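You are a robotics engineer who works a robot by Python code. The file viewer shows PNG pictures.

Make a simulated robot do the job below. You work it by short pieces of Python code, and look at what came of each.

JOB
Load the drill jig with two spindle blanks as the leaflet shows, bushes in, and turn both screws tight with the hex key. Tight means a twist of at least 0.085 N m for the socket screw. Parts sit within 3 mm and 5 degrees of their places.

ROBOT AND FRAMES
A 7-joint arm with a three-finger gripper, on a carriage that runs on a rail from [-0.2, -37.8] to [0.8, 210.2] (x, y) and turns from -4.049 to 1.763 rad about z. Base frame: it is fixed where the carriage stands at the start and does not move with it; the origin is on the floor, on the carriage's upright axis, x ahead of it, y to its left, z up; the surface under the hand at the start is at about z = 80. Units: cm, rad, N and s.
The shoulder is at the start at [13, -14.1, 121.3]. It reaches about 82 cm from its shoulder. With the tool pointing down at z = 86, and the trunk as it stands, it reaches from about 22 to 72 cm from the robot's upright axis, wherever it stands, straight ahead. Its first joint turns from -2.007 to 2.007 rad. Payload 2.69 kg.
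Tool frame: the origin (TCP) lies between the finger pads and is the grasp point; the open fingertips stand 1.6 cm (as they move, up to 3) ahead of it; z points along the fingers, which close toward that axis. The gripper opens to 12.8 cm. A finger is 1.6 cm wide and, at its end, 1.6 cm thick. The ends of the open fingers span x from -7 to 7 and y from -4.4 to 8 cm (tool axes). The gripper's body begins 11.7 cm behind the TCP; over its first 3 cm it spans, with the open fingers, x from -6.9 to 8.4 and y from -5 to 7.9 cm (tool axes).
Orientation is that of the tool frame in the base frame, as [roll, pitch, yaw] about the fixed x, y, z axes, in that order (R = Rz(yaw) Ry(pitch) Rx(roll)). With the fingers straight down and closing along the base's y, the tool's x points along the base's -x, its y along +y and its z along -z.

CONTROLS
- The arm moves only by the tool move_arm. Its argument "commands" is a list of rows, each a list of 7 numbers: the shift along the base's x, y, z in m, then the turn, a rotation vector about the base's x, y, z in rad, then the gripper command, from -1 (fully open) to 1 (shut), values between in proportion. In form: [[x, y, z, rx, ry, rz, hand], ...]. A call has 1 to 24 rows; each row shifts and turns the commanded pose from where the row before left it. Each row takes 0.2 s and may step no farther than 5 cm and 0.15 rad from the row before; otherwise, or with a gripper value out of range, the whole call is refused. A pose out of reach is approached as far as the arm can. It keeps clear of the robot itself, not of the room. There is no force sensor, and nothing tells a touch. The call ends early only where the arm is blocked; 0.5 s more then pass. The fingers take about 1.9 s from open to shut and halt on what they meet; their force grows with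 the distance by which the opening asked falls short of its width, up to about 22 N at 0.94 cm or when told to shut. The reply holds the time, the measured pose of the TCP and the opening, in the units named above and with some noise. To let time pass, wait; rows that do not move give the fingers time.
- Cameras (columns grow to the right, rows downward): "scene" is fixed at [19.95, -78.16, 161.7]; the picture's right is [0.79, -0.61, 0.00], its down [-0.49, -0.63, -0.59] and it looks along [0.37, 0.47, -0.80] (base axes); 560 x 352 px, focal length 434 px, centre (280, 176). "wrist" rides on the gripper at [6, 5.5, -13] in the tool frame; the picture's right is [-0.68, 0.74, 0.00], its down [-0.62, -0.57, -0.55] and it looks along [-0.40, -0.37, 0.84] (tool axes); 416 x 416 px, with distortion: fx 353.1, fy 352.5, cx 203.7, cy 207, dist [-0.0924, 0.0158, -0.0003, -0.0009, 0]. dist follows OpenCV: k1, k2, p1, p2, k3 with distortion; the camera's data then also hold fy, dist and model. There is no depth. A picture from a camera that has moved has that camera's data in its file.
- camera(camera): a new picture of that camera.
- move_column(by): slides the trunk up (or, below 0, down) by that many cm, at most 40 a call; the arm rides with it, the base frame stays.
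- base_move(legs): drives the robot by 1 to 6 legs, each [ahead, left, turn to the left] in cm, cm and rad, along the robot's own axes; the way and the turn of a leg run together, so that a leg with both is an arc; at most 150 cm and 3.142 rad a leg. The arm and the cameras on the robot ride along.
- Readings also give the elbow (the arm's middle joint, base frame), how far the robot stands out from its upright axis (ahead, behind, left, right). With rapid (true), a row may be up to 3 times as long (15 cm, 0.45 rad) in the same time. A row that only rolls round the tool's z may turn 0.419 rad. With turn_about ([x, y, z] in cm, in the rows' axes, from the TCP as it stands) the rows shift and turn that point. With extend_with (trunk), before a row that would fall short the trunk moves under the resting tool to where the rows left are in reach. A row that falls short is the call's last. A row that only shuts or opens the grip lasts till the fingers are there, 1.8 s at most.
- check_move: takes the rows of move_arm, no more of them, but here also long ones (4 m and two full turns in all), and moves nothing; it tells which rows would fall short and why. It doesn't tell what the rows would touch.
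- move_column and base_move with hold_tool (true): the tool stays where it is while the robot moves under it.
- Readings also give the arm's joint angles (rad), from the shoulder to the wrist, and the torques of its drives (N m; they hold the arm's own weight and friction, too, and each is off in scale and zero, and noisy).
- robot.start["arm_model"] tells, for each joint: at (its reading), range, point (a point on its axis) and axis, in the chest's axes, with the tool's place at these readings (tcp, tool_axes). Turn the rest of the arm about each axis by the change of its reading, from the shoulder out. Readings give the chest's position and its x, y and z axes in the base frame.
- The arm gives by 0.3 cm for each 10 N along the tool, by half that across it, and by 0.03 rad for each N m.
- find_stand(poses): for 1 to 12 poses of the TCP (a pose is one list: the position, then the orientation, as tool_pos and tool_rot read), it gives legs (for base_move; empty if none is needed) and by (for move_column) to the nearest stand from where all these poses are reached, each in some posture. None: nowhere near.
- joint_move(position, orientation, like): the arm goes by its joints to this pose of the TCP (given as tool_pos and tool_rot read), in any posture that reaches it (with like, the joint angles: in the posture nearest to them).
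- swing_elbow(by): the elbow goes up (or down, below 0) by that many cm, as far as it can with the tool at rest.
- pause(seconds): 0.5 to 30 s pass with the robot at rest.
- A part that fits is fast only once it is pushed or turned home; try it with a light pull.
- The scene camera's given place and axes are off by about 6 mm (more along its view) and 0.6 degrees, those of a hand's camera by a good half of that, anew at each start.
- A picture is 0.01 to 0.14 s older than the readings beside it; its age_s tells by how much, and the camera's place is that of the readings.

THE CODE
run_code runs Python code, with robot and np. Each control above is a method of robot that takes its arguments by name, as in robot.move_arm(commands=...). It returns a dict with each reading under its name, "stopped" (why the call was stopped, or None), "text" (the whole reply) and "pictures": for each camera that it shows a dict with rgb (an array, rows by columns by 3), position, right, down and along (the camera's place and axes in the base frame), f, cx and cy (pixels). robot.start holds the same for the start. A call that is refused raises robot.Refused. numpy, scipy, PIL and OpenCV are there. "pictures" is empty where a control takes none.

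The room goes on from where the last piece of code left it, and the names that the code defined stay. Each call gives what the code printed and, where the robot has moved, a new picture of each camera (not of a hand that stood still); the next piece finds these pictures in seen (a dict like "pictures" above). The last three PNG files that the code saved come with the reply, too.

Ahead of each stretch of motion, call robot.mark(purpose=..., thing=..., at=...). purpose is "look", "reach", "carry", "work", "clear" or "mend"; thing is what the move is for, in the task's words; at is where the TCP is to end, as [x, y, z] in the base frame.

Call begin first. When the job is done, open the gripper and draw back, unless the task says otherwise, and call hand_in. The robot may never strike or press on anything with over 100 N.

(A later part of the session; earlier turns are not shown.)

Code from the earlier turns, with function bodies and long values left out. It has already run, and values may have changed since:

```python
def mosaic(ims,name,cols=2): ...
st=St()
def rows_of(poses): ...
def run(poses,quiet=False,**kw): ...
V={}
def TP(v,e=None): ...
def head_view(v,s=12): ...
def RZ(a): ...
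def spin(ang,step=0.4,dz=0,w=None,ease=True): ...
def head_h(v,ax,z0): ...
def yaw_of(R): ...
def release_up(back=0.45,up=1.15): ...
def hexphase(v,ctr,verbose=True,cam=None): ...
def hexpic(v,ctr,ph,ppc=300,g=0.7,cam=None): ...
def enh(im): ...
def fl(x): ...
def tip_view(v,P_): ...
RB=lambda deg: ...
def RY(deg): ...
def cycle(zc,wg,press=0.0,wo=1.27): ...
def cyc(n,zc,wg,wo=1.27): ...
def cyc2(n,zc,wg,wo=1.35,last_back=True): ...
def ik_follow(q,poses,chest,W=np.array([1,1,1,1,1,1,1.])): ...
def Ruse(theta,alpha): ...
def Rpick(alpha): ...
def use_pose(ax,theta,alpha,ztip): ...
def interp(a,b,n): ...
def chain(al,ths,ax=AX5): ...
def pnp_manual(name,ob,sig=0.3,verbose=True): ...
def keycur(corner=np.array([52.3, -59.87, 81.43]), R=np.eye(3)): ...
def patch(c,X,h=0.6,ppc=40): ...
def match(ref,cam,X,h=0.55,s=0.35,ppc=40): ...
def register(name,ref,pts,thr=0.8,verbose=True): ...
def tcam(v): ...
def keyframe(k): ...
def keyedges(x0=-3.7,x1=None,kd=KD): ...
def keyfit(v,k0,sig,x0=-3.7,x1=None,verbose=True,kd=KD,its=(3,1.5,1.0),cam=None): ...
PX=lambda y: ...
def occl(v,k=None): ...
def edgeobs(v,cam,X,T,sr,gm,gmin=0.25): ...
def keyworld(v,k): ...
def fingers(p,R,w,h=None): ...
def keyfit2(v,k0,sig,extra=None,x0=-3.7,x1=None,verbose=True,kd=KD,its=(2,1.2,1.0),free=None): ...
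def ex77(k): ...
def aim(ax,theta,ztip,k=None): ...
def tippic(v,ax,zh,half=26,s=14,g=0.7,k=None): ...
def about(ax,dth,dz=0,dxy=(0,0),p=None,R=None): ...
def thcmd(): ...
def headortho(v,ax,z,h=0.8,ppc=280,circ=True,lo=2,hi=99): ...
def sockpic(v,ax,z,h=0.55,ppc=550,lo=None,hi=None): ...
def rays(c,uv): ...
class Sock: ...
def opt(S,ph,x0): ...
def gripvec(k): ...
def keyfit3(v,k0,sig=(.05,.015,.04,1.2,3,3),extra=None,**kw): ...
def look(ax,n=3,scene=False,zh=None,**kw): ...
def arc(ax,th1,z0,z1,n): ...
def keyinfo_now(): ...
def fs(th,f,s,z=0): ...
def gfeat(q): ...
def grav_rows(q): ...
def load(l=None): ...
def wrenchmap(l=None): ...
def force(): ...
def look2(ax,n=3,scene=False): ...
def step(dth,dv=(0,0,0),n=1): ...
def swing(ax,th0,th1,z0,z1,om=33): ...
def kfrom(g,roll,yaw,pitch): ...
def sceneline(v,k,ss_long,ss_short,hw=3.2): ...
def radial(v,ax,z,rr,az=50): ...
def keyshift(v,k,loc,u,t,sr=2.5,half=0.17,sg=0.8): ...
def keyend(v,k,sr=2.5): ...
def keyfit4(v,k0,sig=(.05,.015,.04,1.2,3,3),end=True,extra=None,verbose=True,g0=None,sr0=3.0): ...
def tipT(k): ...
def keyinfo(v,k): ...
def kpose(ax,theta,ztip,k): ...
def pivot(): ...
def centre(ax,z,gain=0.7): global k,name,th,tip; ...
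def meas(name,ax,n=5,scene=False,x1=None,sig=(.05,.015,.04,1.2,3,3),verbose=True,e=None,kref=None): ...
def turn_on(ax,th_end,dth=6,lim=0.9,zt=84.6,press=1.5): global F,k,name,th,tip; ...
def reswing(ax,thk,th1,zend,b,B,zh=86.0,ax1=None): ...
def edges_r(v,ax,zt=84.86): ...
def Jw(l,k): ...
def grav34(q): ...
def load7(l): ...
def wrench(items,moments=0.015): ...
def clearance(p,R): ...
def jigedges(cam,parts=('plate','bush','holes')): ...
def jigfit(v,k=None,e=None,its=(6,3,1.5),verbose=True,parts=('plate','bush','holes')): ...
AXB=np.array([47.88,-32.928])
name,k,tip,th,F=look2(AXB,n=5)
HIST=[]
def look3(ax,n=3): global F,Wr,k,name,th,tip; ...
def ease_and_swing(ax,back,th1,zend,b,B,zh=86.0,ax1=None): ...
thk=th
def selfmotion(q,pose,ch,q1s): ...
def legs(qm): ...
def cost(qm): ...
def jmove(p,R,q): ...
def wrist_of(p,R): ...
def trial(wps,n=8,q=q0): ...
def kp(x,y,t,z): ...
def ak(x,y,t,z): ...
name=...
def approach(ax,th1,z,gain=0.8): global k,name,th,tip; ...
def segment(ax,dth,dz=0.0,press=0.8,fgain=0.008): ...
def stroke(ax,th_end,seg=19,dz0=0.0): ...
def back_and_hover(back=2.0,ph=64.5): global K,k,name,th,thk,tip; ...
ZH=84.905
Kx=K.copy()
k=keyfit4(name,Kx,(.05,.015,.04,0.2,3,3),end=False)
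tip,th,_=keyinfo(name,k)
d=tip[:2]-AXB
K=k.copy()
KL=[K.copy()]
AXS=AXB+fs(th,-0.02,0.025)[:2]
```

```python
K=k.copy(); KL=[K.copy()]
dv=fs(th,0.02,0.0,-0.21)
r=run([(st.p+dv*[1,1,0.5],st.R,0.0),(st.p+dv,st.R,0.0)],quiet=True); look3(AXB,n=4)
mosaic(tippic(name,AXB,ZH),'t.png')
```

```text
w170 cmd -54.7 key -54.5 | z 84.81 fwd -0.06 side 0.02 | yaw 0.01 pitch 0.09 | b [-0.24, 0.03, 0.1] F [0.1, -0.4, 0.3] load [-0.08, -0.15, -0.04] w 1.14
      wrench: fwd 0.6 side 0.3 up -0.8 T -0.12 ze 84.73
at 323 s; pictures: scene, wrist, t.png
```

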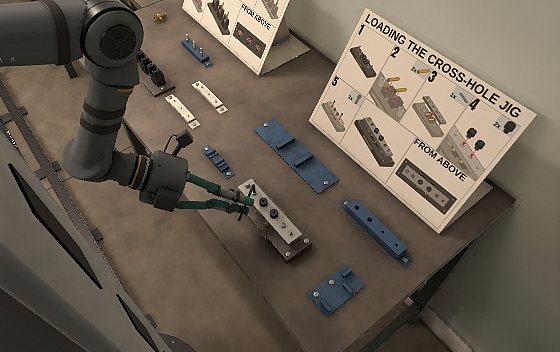

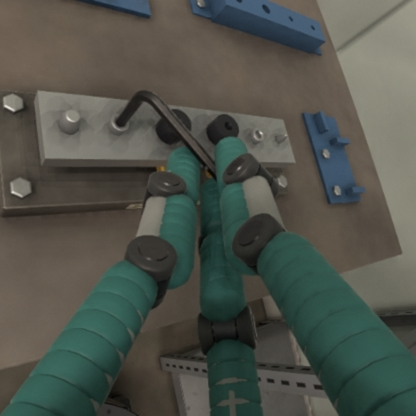

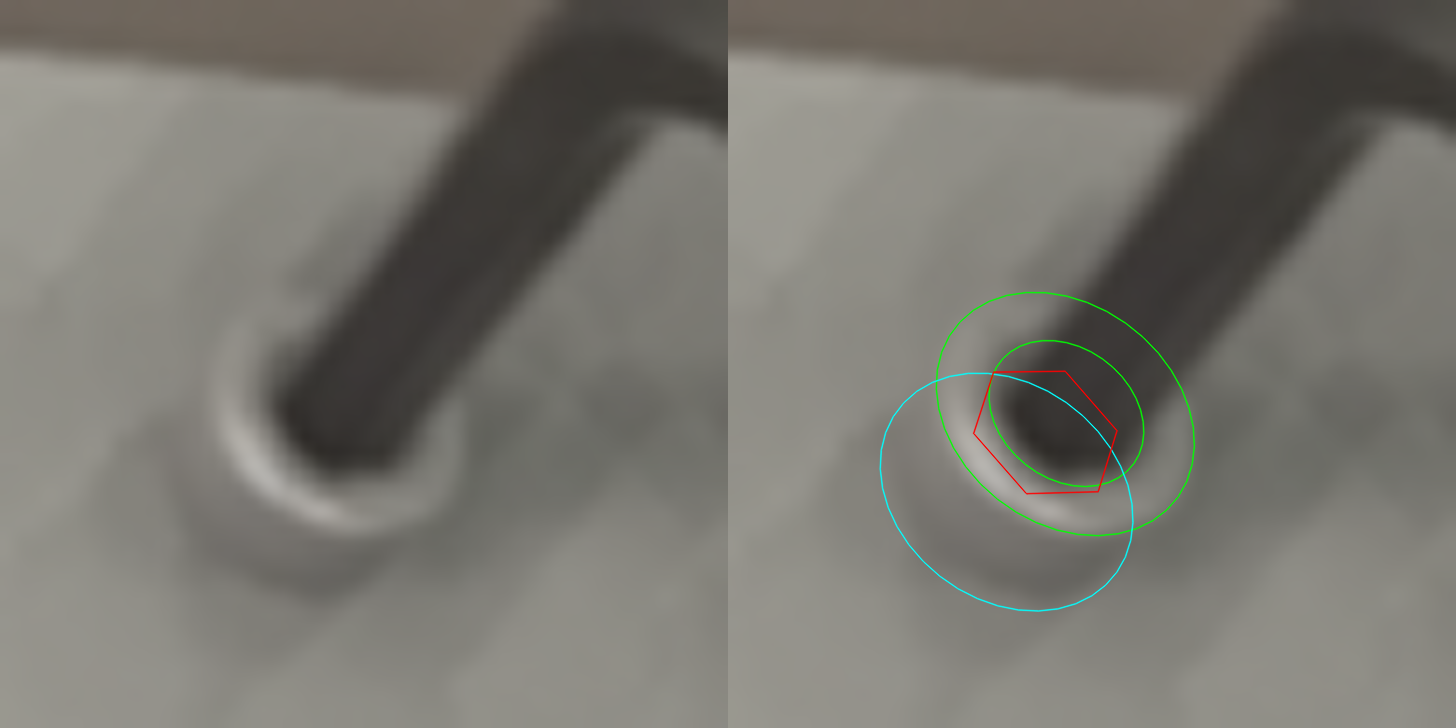

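```python
ok=stroke(AXB,-120,19,dz0=-0.17); print(ok)
edges_r(name,AXB)
mosaic(tippic(name,AXB,ZH-0.017),'t.png')
```

```text
w171 cmd -71.0 key -71.0 | z 84.68 fwd -0.06 side 0.02 | yaw -0.74 pitch -0.35 | b [-0.21, 0.07, 0.14] F [0.4, -3.3, 1.3] load [-0.96, -0.44, 0.02] w 1.14
      wrench: fwd 0.7 side -2.7 up 1.1 T -0.04 ze 84.60
w172 cmd -87.3 key -88.0 | z 84.68 fwd -0.08 side 0.01 | yaw -0.08 pitch 0.12 | b [-0.17, 0.17, 0.16] F [0.4, -3.9, 1.4] load [-1.05, -0.23, 0.02] w 1.18
      wrench: fwd 2.4 side -2.6 up -0.1 T -0.04 ze 84.57
w173 cmd -103.7 key -104.4 | z 84.64 fwd -0.03 side 0.04 | yaw 0.21 pitch 0.16 | b [-0.05, 0.15, 0.14] F [0.4, -3.3, 1.4] load [-0.87, 0.07, 0.01] w 1.18
      wrench: fwd 1.4 side -2.5 up 0.5 T -0.05 ze 84.60
w174 cmd -120.0 key -119.2 | z 84.66 fwd -0.02 side 0.07 | yaw 0.11 pitch -0.23 | b [-0.09, 0.02, 0.11] F [0.6, -2.1, 2.6] load [-0.39, 0.52, -0.06] w 1.18
      wrench: fwd 1.7 side -1.2 up 1.7 T -0.03 ze 84.62
True
w174 bottom edge r 0.449 (contrast 13.3)  top edge r 0.484
at 327 s; pictures: scene, wrist, t.png
```

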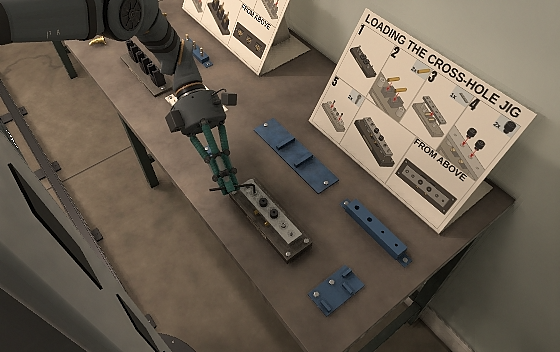

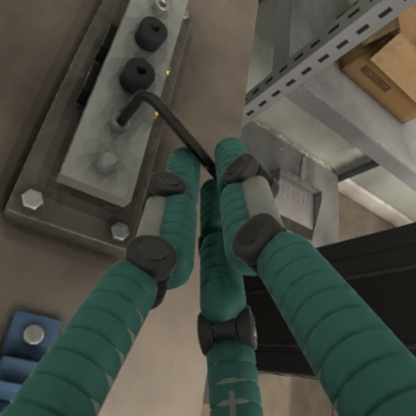

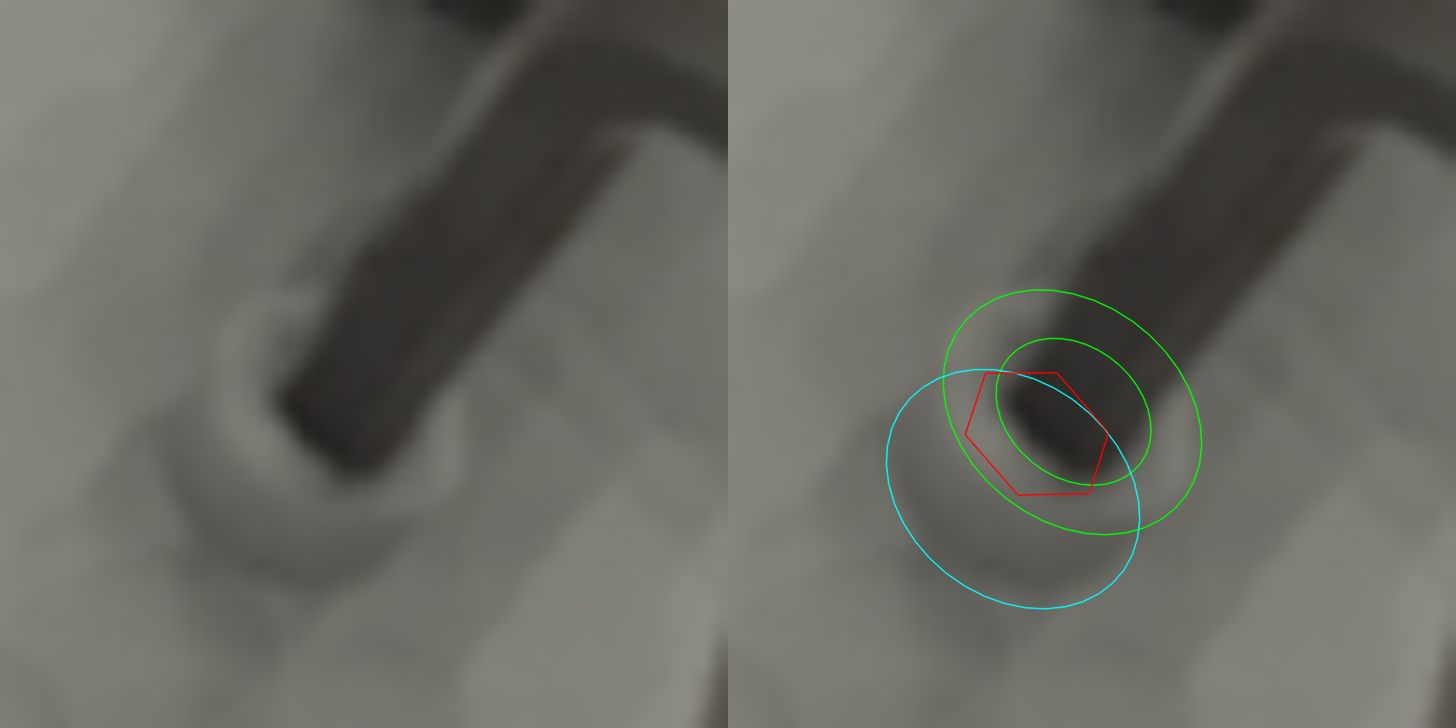

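```python
ZH-=0.018
def back_and_hover(back=2.0,ph=64.5,zend=0.22):
    global K,name,k,tip,th,thk
    thk=th; K=KL[0].copy()
    P_=ease_and_swing(AXB,back,thk+ph,ZH+zend,np.array([-0.23,0.03,0.08]),TP('w169')[1]@V['w169']['cR'].T,zh=85.7)
    txt=robot.check_move(commands=rows_of(P_))['text']; print(len(P_),txt[:100])
    if not txt.startswith('every'): return False
    robot.mark(purpose='work',thing='hex key in the near screw',at=[float(x) for x in kpose(AXB,thk+ph,ZH-0.3,K)[0].round(1)])
    r=run(P_,quiet=True); name,k,tip,th=look(AXB,n=6,sig=(.05,.015,.04,0.2,3,3),x1=2.6); edges_r(name,AXB); print(r['joint angles'],r['elbow'],r['chest position'][2])
    return abs(k[4]-K[4])<2
print(back_and_hover())
mosaic(tippic(name,AXB,ZH),'t.png')
```

```text
19 every row is in reach
w175 th cmd -54.9 key -53.5 | tip z 85.03 fwd -0.093 side -0.136 (on top: 0.006 -0.111) | lean f -0.002 s -0.003 | dk [-0.0, -0.25, 0.13] b [-0.32, -0.1, 0.02] read [-0.27, -0.21, 0.07] tq [0.63, -0.81, -0.07] w 1.16
w175 bottom edge r 0.459 (contrast 17.4)  top edge r 0.476
[-1.564, 1.501, 1.813, 1.909, 1.162, -1.822, 2.637] [32.87, -20.07, 125.0] 135.04
True
at 331 s; pictures: scene, wrist, t.png
```

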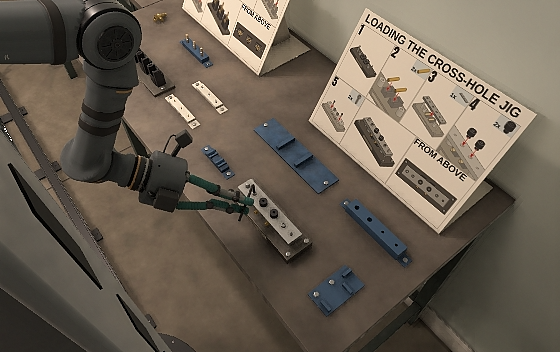

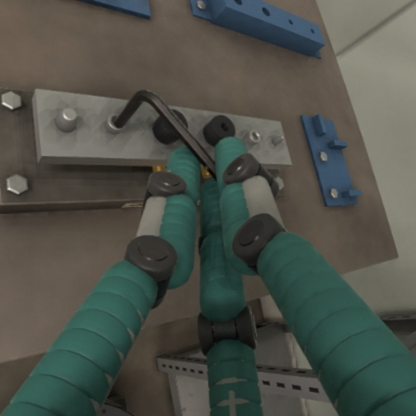

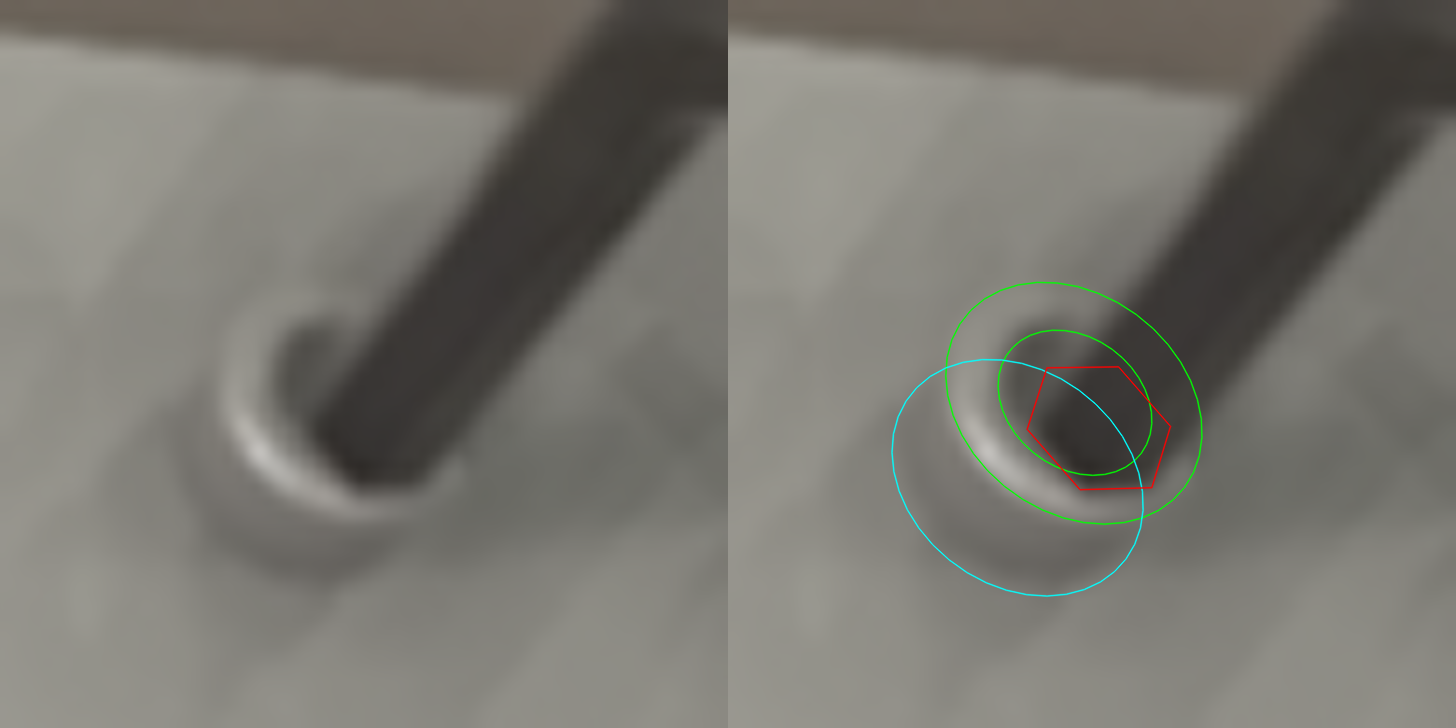

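```python
def enter(th1):
    global K,KL,AXS
    AXS=AXB+fs(th,-0.04,0.025)[:2]
    approach(AXS,th1,ZH+0.04)
    d=AXS-tip[:2]
    if np.linalg.norm(d)>0.05 or force()[2]>2: print('off',d); return False
    K=k.copy(); KL=[K.copy()]
    dv=np.r_[d*0.7,ZH-0.17-tip[2]]
    r=run([(st.p+dv*[1,1,0.5],st.R,0.0),(st.p+dv,st.R,0.0)],quiet=True); look3(AXB,n=4)
    return tip[2]<ZH-0.07 and F[2]<2.5
print(enter(-54.7))
mosaic(tippic(name,AXB,ZH),'t.png')
```

```text
w176 th cmd -56.1 key -54.4 | tip z 85.02 fwd 0.017 side 0.059 (on top: 0.114 0.084) | lean f -0.002 s -0.003 | dk [-0.0, -0.22, 0.11] b [-0.22, -0.15, 0.12] read [0.03, -0.27, 0.12] tq [0.54, -0.99, 0.0] w 1.16
   moved [0.129, 0.042, -0.1] F [0.1, -0.4, 0.4] [-0.12, -0.1, -0.03]
off [-0.06  0.03]
False
at 332 s; pictures: scene, wrist, t.png
```

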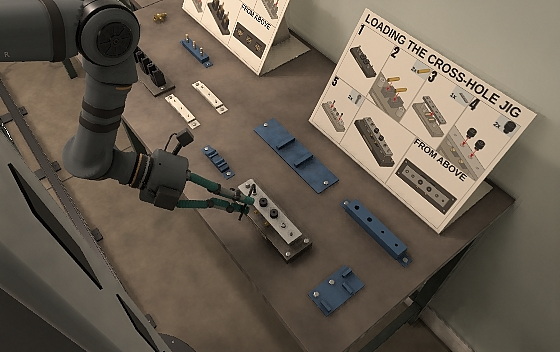

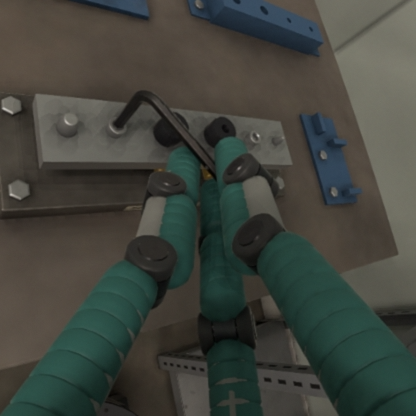

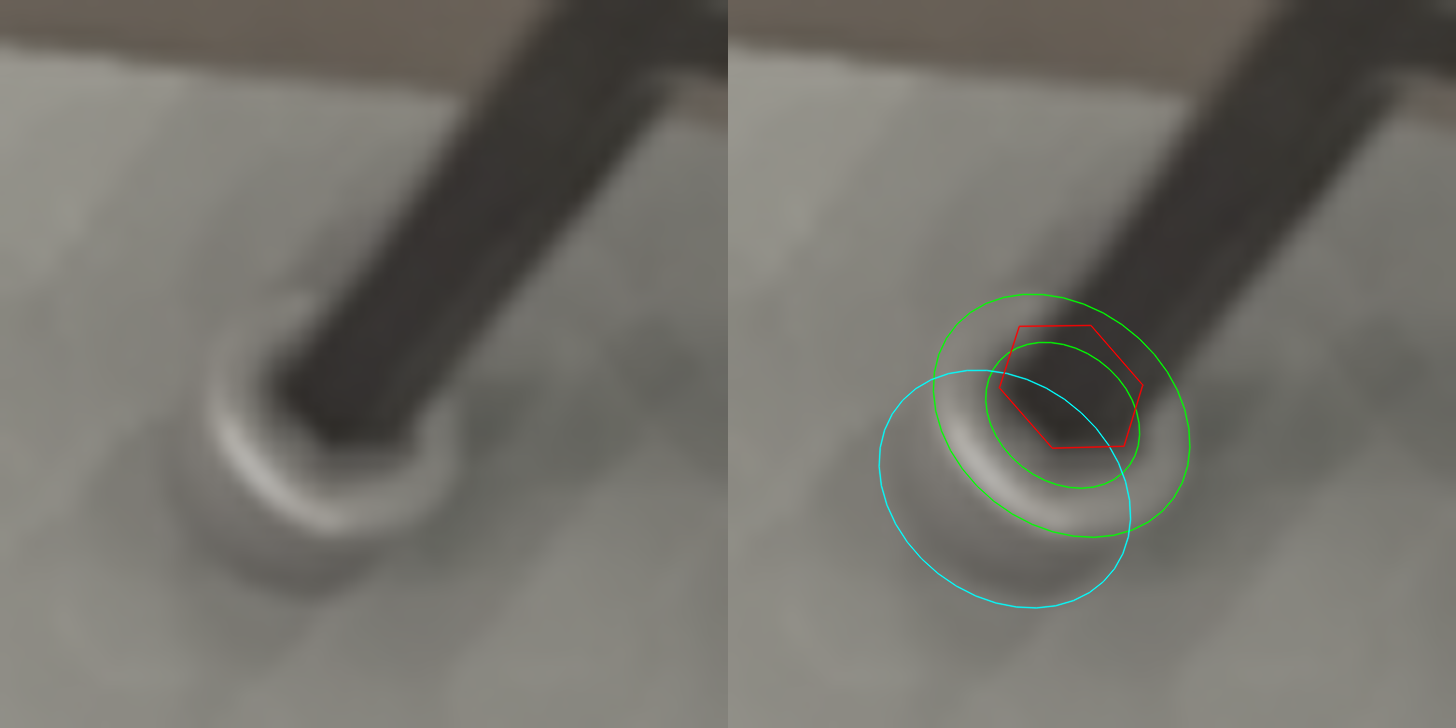

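```python
K=k.copy(); KL=[K.copy()]
d=AXS-tip[:2]; dv=np.r_[d*0.7,ZH-0.15-tip[2]]
r=run([(st.p+dv*[1,1,0.3],st.R,0.0),(st.p+dv*[1,1,0.65],st.R,0.0),(st.p+dv,st.R,0.0)],quiet=True); look3(AXB,n=4)
mosaic(tippic(name,AXB,ZH),'t.png')
```

```text
w177 cmd -55.9 key -54.2 | z 84.72 fwd -0.07 side 0.02 | yaw -0.20 pitch -0.23 | b [-0.26, -0.14, 0.08] F [0.1, -0.2, 0.5] load [-0.06, -0.07, -0.05] w 1.16
      wrench: fwd 0.4 side 0.3 up -0.4 T -0.11 ze 84.62
at 332 s; pictures: scene, wrist, t.png
```

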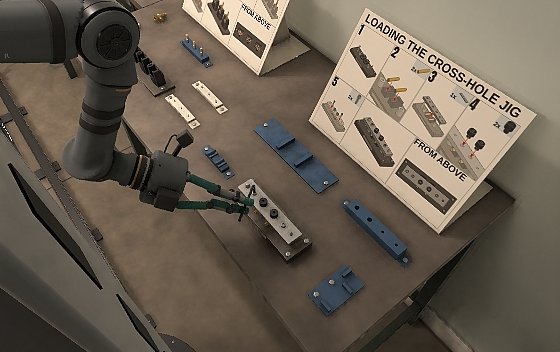

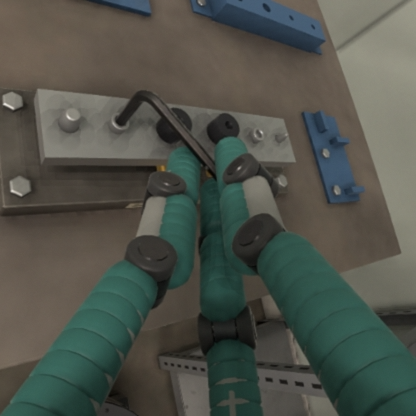

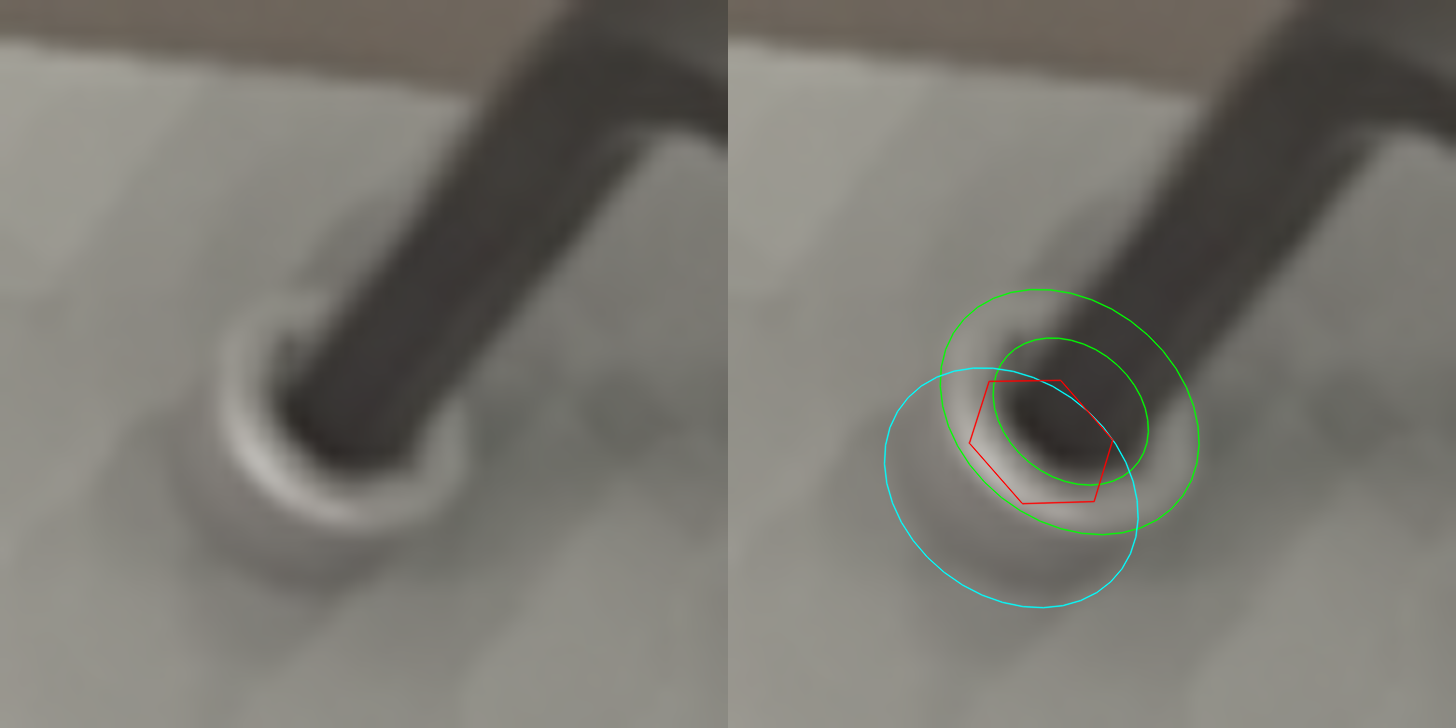

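```python
n0=len(HIST)
ok=stroke(AXB,-120,19,dz0=-0.10); print(ok)
edges_r(name,AXB); print(wrench([(l,kk) for l,kk,_ in HIST[n0:]]))
mosaic(tippic(name,AXB,ZH-0.017),'t.png')
```

```text
w178 cmd -71.9 key -69.8 | z 84.71 fwd -0.07 side 0.04 | yaw -1.33 pitch -0.84 | b [-0.28, -0.14, 0.13] F [0.5, -2.7, 2.1] load [-0.86, -0.27, -0.07] w 1.16
      wrench: fwd 1.2 side -1.9 up 1.0 T -0.12 ze 84.61
w179 cmd -87.9 key -87.1 | z 84.67 fwd -0.08 side 0.01 | yaw -0.19 pitch -0.23 | b [-0.31, -0.0, 0.11] F [0.8, -2.6, 3.5] load [-0.81, 0.4, -0.11] w 1.2
      wrench: fwd 2.3 side -1.4 up 2.2 T -0.06 ze 84.55
w180 cmd -104.0 key -103.0 | z 84.61 fwd -0.00 side 0.05 | yaw -0.12 pitch -0.33 | b [-0.25, -0.06, 0.06] F [0.7, -3.6, 3.0] load [-0.91, 0.42, -0.06] w 1.2
      wrench: fwd 2.2 side -2.6 up 1.8 T -0.05 ze 84.61
w181 cmd -120.0 key -117.8 | z 84.63 fwd -0.05 side 0.06 | yaw -0.21 pitch -0.50 | b [-0.28, -0.11, 0.06] F [0.5, -2.8, 1.7] load [-0.69, 0.16, -0.05] w 1.2
      wrench: fwd 1.0 side -2.2 up 0.9 T -0.10 ze 84.57
True
w181 bottom edge r 0.465 (contrast 12.9)  top edge r 0.488
(array([ 1.62, -2.03,  1.44, -0.09]), array([0.3 , 0.24, 0.31, 0.04]))
at 337 s; pictures: scene, wrist, t.png
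```

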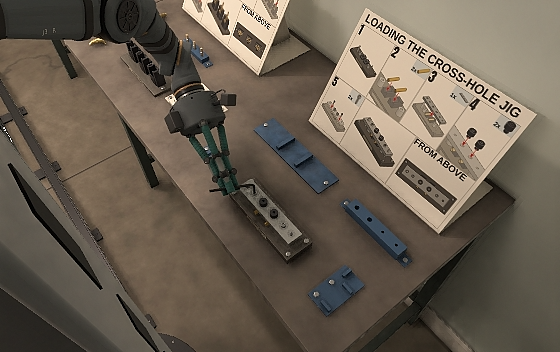

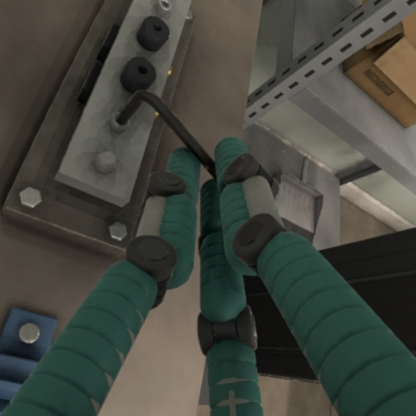

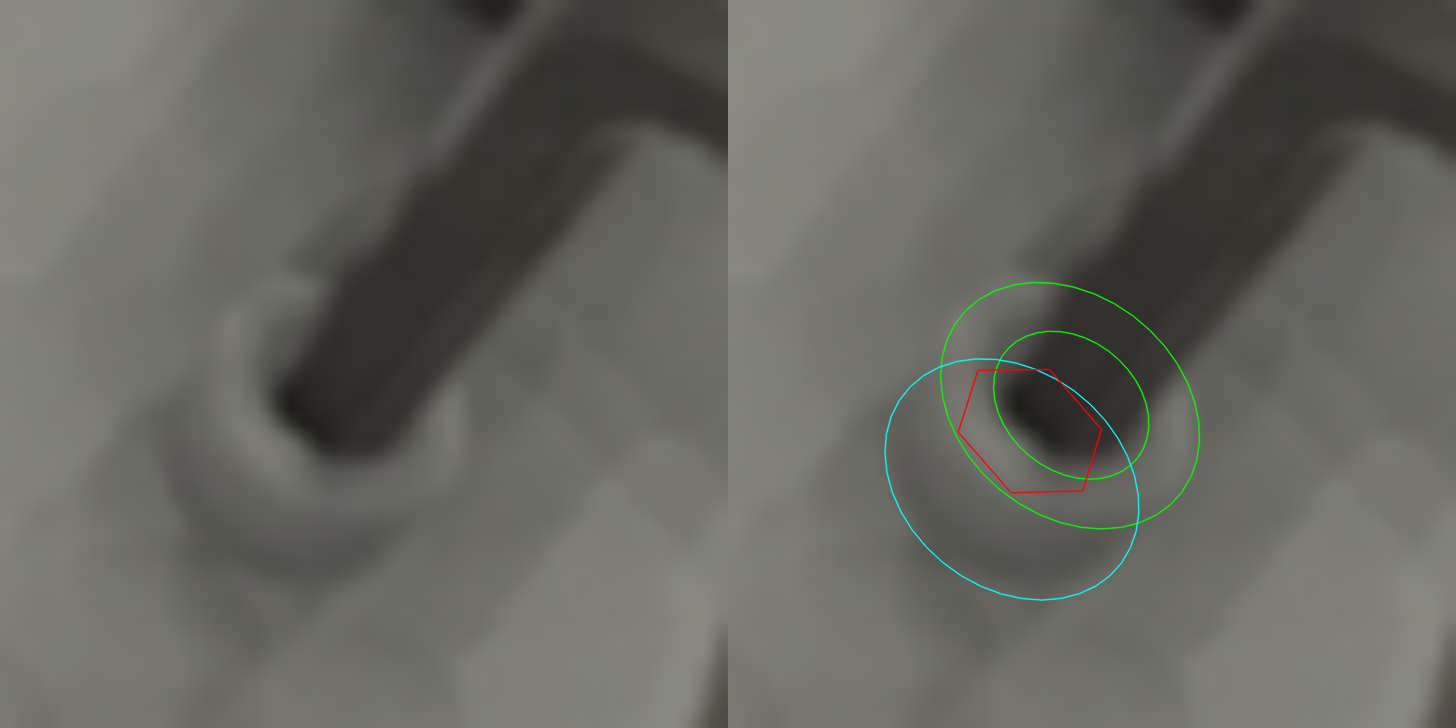

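```python
print(st.last['joint angles'],st.last['chest position'])
ZH-=0.018
def back_and_hover(back=2.0,ph=64.5,zend=0.17,b=(-0.25,-0.06,0.08),ref='w176'):
    global K,name,k,tip,th,thk
    thk=th; K=KL[0].copy()
    P_=ease_and_swing(AXB,back,thk+ph,ZH+zend,np.array(b),TP(ref)[1]@V[ref]['cR'].T,zh=85.7)
    txt=robot.check_move(commands=rows_of(P_))['text']; print(len(P_),txt[:100])
    if not txt.startswith('every'): return False
    robot.mark(purpose='work',thing='hex key in the near screw',at=[float(x) for x in kpose(AXB,thk+ph,ZH-0.3,K)[0].round(1)])
    r=run(P_,quiet=True); name,k,tip,th=look(AXB,n=6,sig=(.05,.015,.04,0.2,3,3),x1=2.6); edges_r(name,AXB); print(r['joint angles'],r['elbow'],r['chest position'][2])
    return abs(k[4]-K[4])<2
print(back_and_hover(ph=64.0))
mosaic(tippic(name,AXB,ZH),'t.png')
```

```text
[-1.052, 0.567, 1.904, 0.785, 2.861, -1.607, 1.82] [-0.15, -37.12, 135.04]
19 every row is in reach
w182 th cmd -55.2 key -53.1 | tip z 85.01 fwd -0.121 side -0.156 (on top: -0.024 -0.134) | lean f 0.001 s -0.012 | dk [-0.0, -0.02, 0.4] b [-0.38, -0.12, 0.11] read [-0.3, -0.2, 0.19] tq [0.4, -0.89, -0.04] w 1.15
w182 bottom edge r 0.466 (contrast 19.1)  top edge r 0.486
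[-1.653, 1.59, 1.785, 1.883, 1.138, -1.759, 2.567] [31.86, -19.85, 125.26] 134.72
True
at 341 s; pictures: scene, wrist, t.png
```

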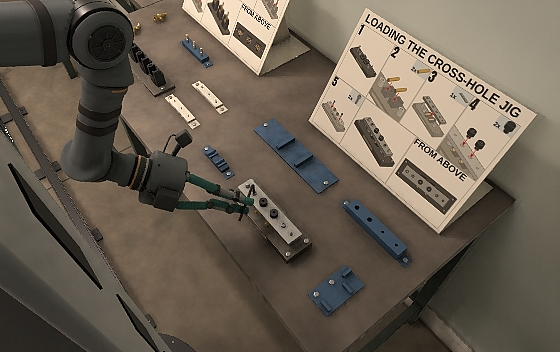

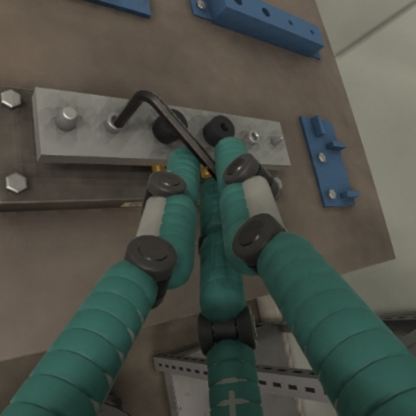

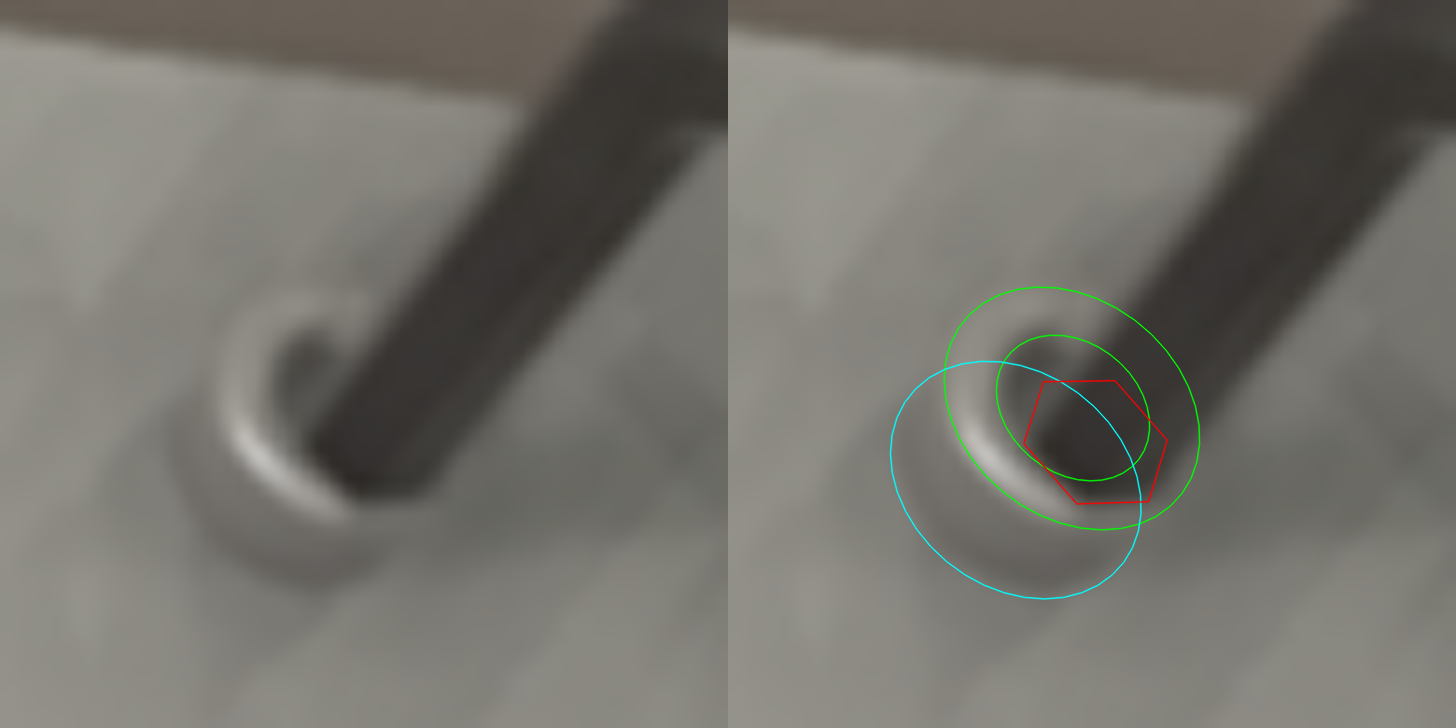

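```python
def enter2(dv,dth):
    global K,KL,AXS,name,k,tip,th
    AXS=AXB+fs(th,-0.045,0.025)[:2]
    r=run([step(dth*a,dv*[a,a,b])[0] for a,b in ((.7,.4),(1,.8),(1,1))],quiet=True)
    name,k,tip,th=look(AXB,n=5,sig=(.05,.015,.04,0.2,3,3),x1=2.6); print('F',force().round(1))
    d=AXS-tip[:2]
    if np.linalg.norm(d)>0.06 or force()[2]>2: print('off',d); return False
    K=k.copy(); KL=[K.copy()]
    dv=np.r_[d*0.7,ZH-0.17-tip[2]]
    r=run([(st.p+dv*[1,1,0.5],st.R,0.0),(st.p+dv,st.R,0.0)],quiet=True); look3(AXB,n=4)
    return tip[2]<ZH-0.07 and F[2]<2.5
print(enter2(fs(th,0.02,0.12,-0.14),-0.8))
mosaic(tippic(name,AXB,ZH),'t.png')
```

```text
w183 th cmd -56.0 key -53.5 | tip z 84.98 fwd -0.112 side -0.010 (on top: -0.033 0.009) | lean f 0.002 s -0.003 | dk [-0.0, -0.14, 0.15] b [-0.38, -0.14, 0.17] read [-0.24, -0.31, 0.21] tq [0.7, -0.98, 0.03] w 1.15
F [-0.1  0.2 -0.3]
off [ 0.07 -0.03]
False
at 341 s; pictures: scene, wrist, t.png
```

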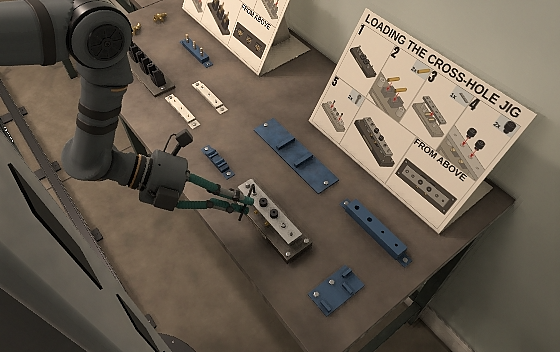

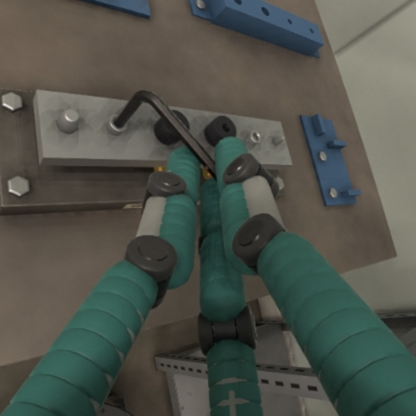

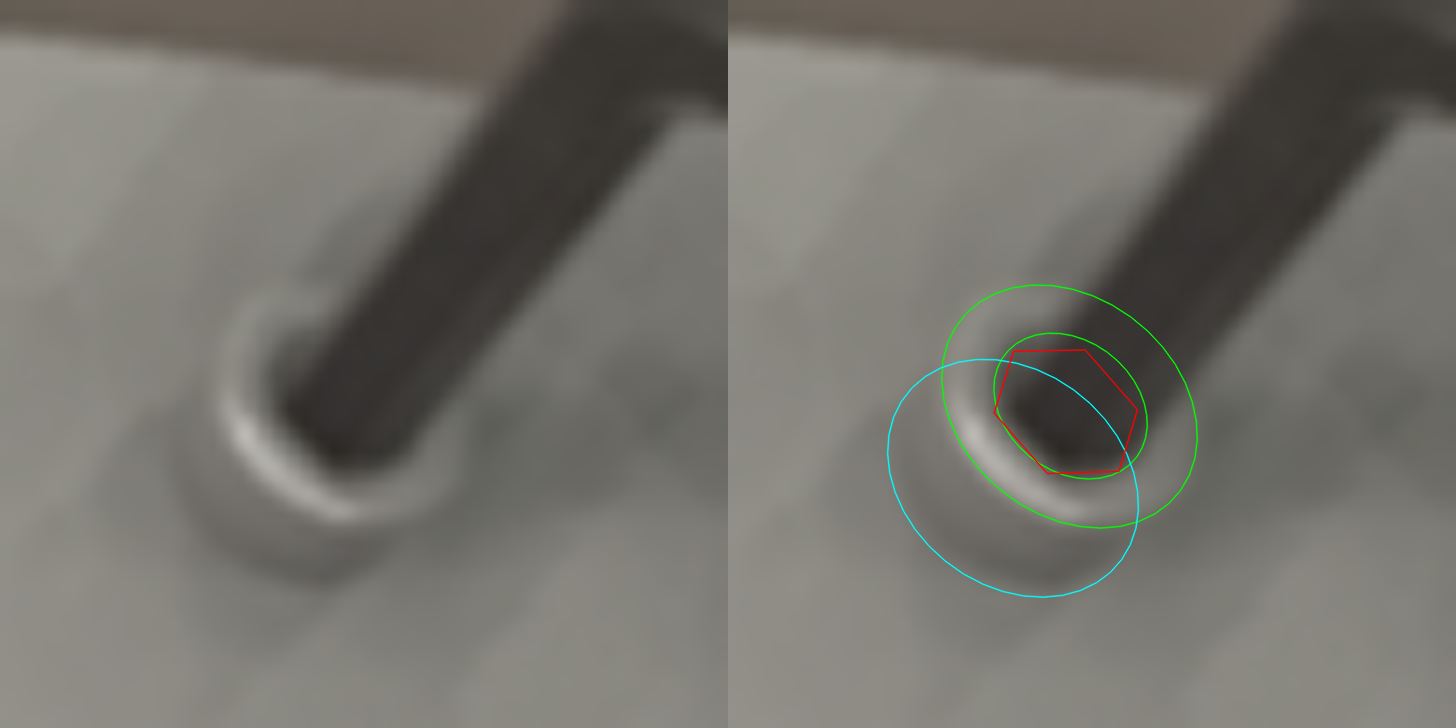

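```python
K=k.copy(); KL=[K.copy()]
d=AXS-tip[:2]; dv=np.r_[d*0.85,ZH-0.16-tip[2]]
r=run([(st.p+dv*[1,1,0.25],st.R,0.0),(st.p+dv*[1,1,0.65],st.R,0.0),(st.p+dv,st.R,0.0)],quiet=True); look3(AXB,n=4)
mosaic(tippic(name,AXB,ZH),'t.png')
```

```text
w184 cmd -55.9 key -52.9 | z 84.78 fwd 0.01 side 0.04 | yaw -0.53 pitch -0.28 | b [-0.31, -0.24, 0.21] F [-0.0, 0.4, -0.2] load [0.12, 0.06, -0.0] w 1.15
      wrench: fwd 0.6 side 0.6 up -0.7 T 0.00 ze 84.80
at 342 s; pictures: scene, wrist, t.png
```

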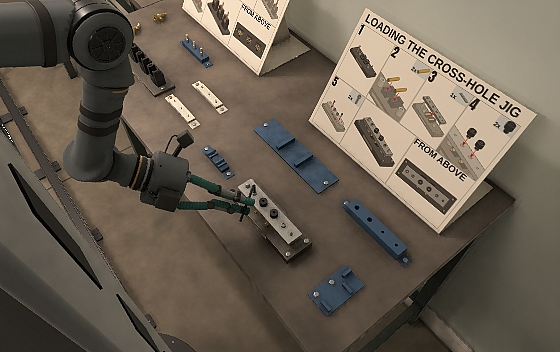

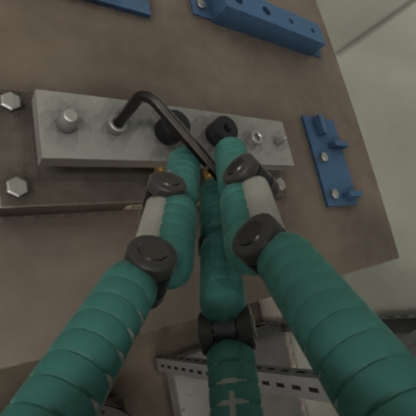

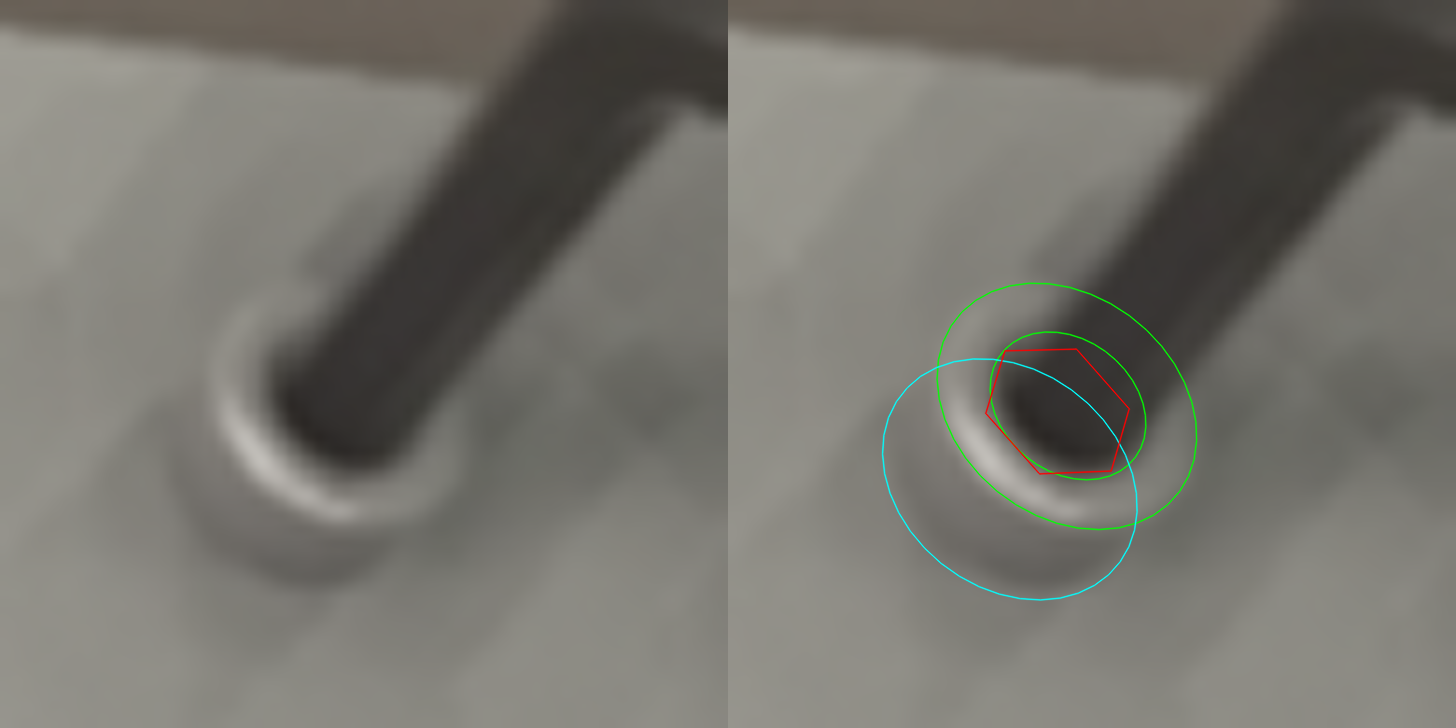

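```python
dv=fs(th,-0.02,0,-0.17)
r=run([(st.p+dv*[1,1,0.6],st.R,0.0),(st.p+dv,st.R,0.0)],quiet=True); look3(AXB,n=4)
if tip[2]<ZH-0.14 and F[2]<3:
    n0=len(HIST); ok=stroke(AXB,-120,19); print(ok)
    edges_r(name,AXB); print(wrench([(l,kk) for l,kk,_ in HIST[n0:]]))
mosaic(tippic(name,AXB,ZH-0.017),'t.png')
```

```text
w185 cmd -55.9 key -53.0 | z 84.71 fwd 0.01 side 0.04 | yaw -0.61 pitch -0.75 | b [-0.34, -0.27, 0.23] F [0.5, -0.1, 2.9] load [-0.31, 0.33, -0.16] w 1.2
      wrench: fwd 0.4 side 0.0 up 2.5 T -0.09 ze 84.72
w186 cmd -71.9 key -67.7 | z 84.72 fwd -0.09 side 0.05 | yaw -2.49 pitch -1.92 | b [-0.42, -0.27, 0.16] F [0.8, -2.8, 3.4] load [-1.05, 0.04, -0.1] w 1.2
      wrench: fwd 1.1 side -2.5 up 2.9 T -0.04 ze 84.60
w187 cmd -88.0 key -84.2 | z 84.69 fwd -0.09 side 0.04 | yaw -2.24 pitch -1.33 | b [-0.46, -0.22, 0.17] F [0.8, -3.4, 3.3] load [-1.01, 0.15, -0.12] w 1.17
      wrench: fwd 2.1 side -2.3 up 1.6 T -0.14 ze 84.57
w188 cmd -104.0 key -100.9 | z 84.56 fwd 0.03 side 0.06 | yaw -1.38 pitch -0.48 | b [-0.44, -0.22, 0.14] F [0.6, -3.3, 2.5] load [-0.84, 0.27, -0.08] w 1.17
      wrench: fwd 1.5 side -2.5 up 1.5 T -0.11 ze 84.60
w189 cmd -120.0 key -117.1 | z 84.61 fwd -0.10 side 0.06 | yaw -1.07 pitch -1.13 | b [-0.43, -0.05, 0.09] F [0.7, -2.5, 3.4] load [-0.44, 0.58, -0.14] w 1.21
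      wrench: fwd 1.9 side -1.8 up 2.4 T -0.10 ze 84.47
True
w189 bottom edge r 0.476 (contrast 13.6)  top edge r 0.504
(array([ 1.74, -2.23,  2.  , -0.1 ]), array([0.31, 0.23, 0.31, 0.04]))
at 347 s; pictures: scene, wrist, t.png
```

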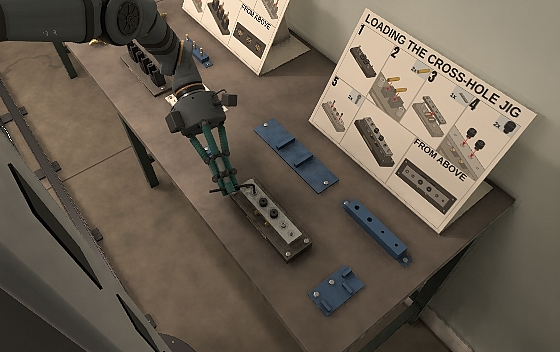

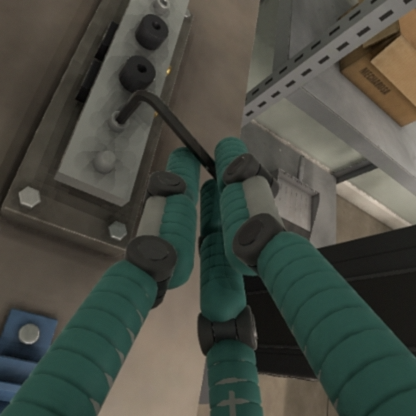

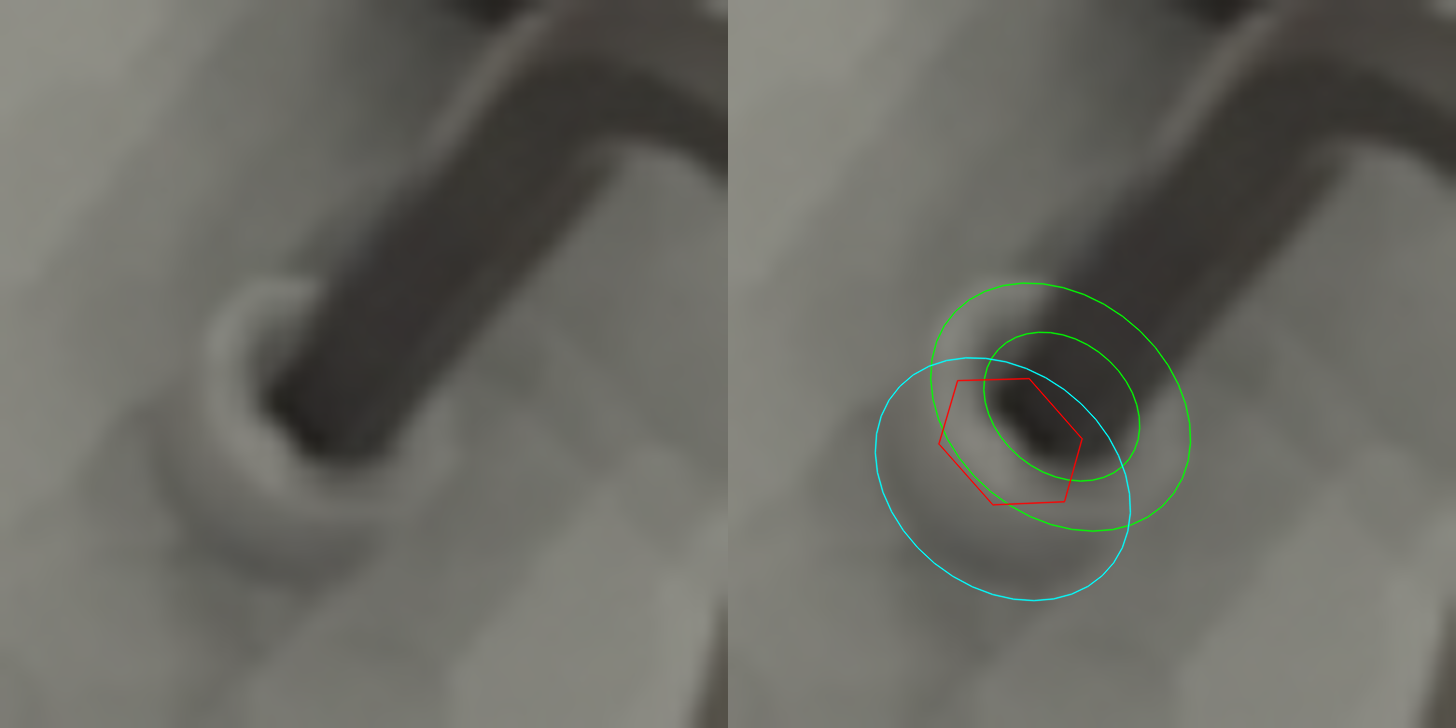

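```python
print(st.last['joint angles'],st.last['chest position'])
ZH-=0.018
KL[0][5]+=0.5
print(back_and_hover(ph=64.0,b=(-0.37,-0.13,0.13),ref='w183',zend=0.15))
mosaic(tippic(name,AXB,ZH),'t.png')
```

```text
[-1.045, 0.564, 1.918, 0.744, 2.887, -1.644, 1.813] [-0.35, -37.21, 134.78]
19 every row is in reach
w190 th cmd -55.4 key -53.3 | tip z 84.92 fwd -0.032 side -0.031 (on top: 0.021 -0.020) | lean f 0.004 s -0.000 | dk [-0.0, 0.21, 0.15] b [-0.43, -0.11, 0.09] read [-0.34, -0.24, 0.14] tq [0.6, -0.69, -0.09] w 1.17
w190 bottom edge r 0.469 (contrast 20.4)  top edge r 0.494
[-1.714, 1.627, 1.744, 1.878, 1.152, -1.695, 2.527] [31.36, -19.0, 125.51] 133.81
True
at 351 s; pictures: scene, wrist, t.png
```

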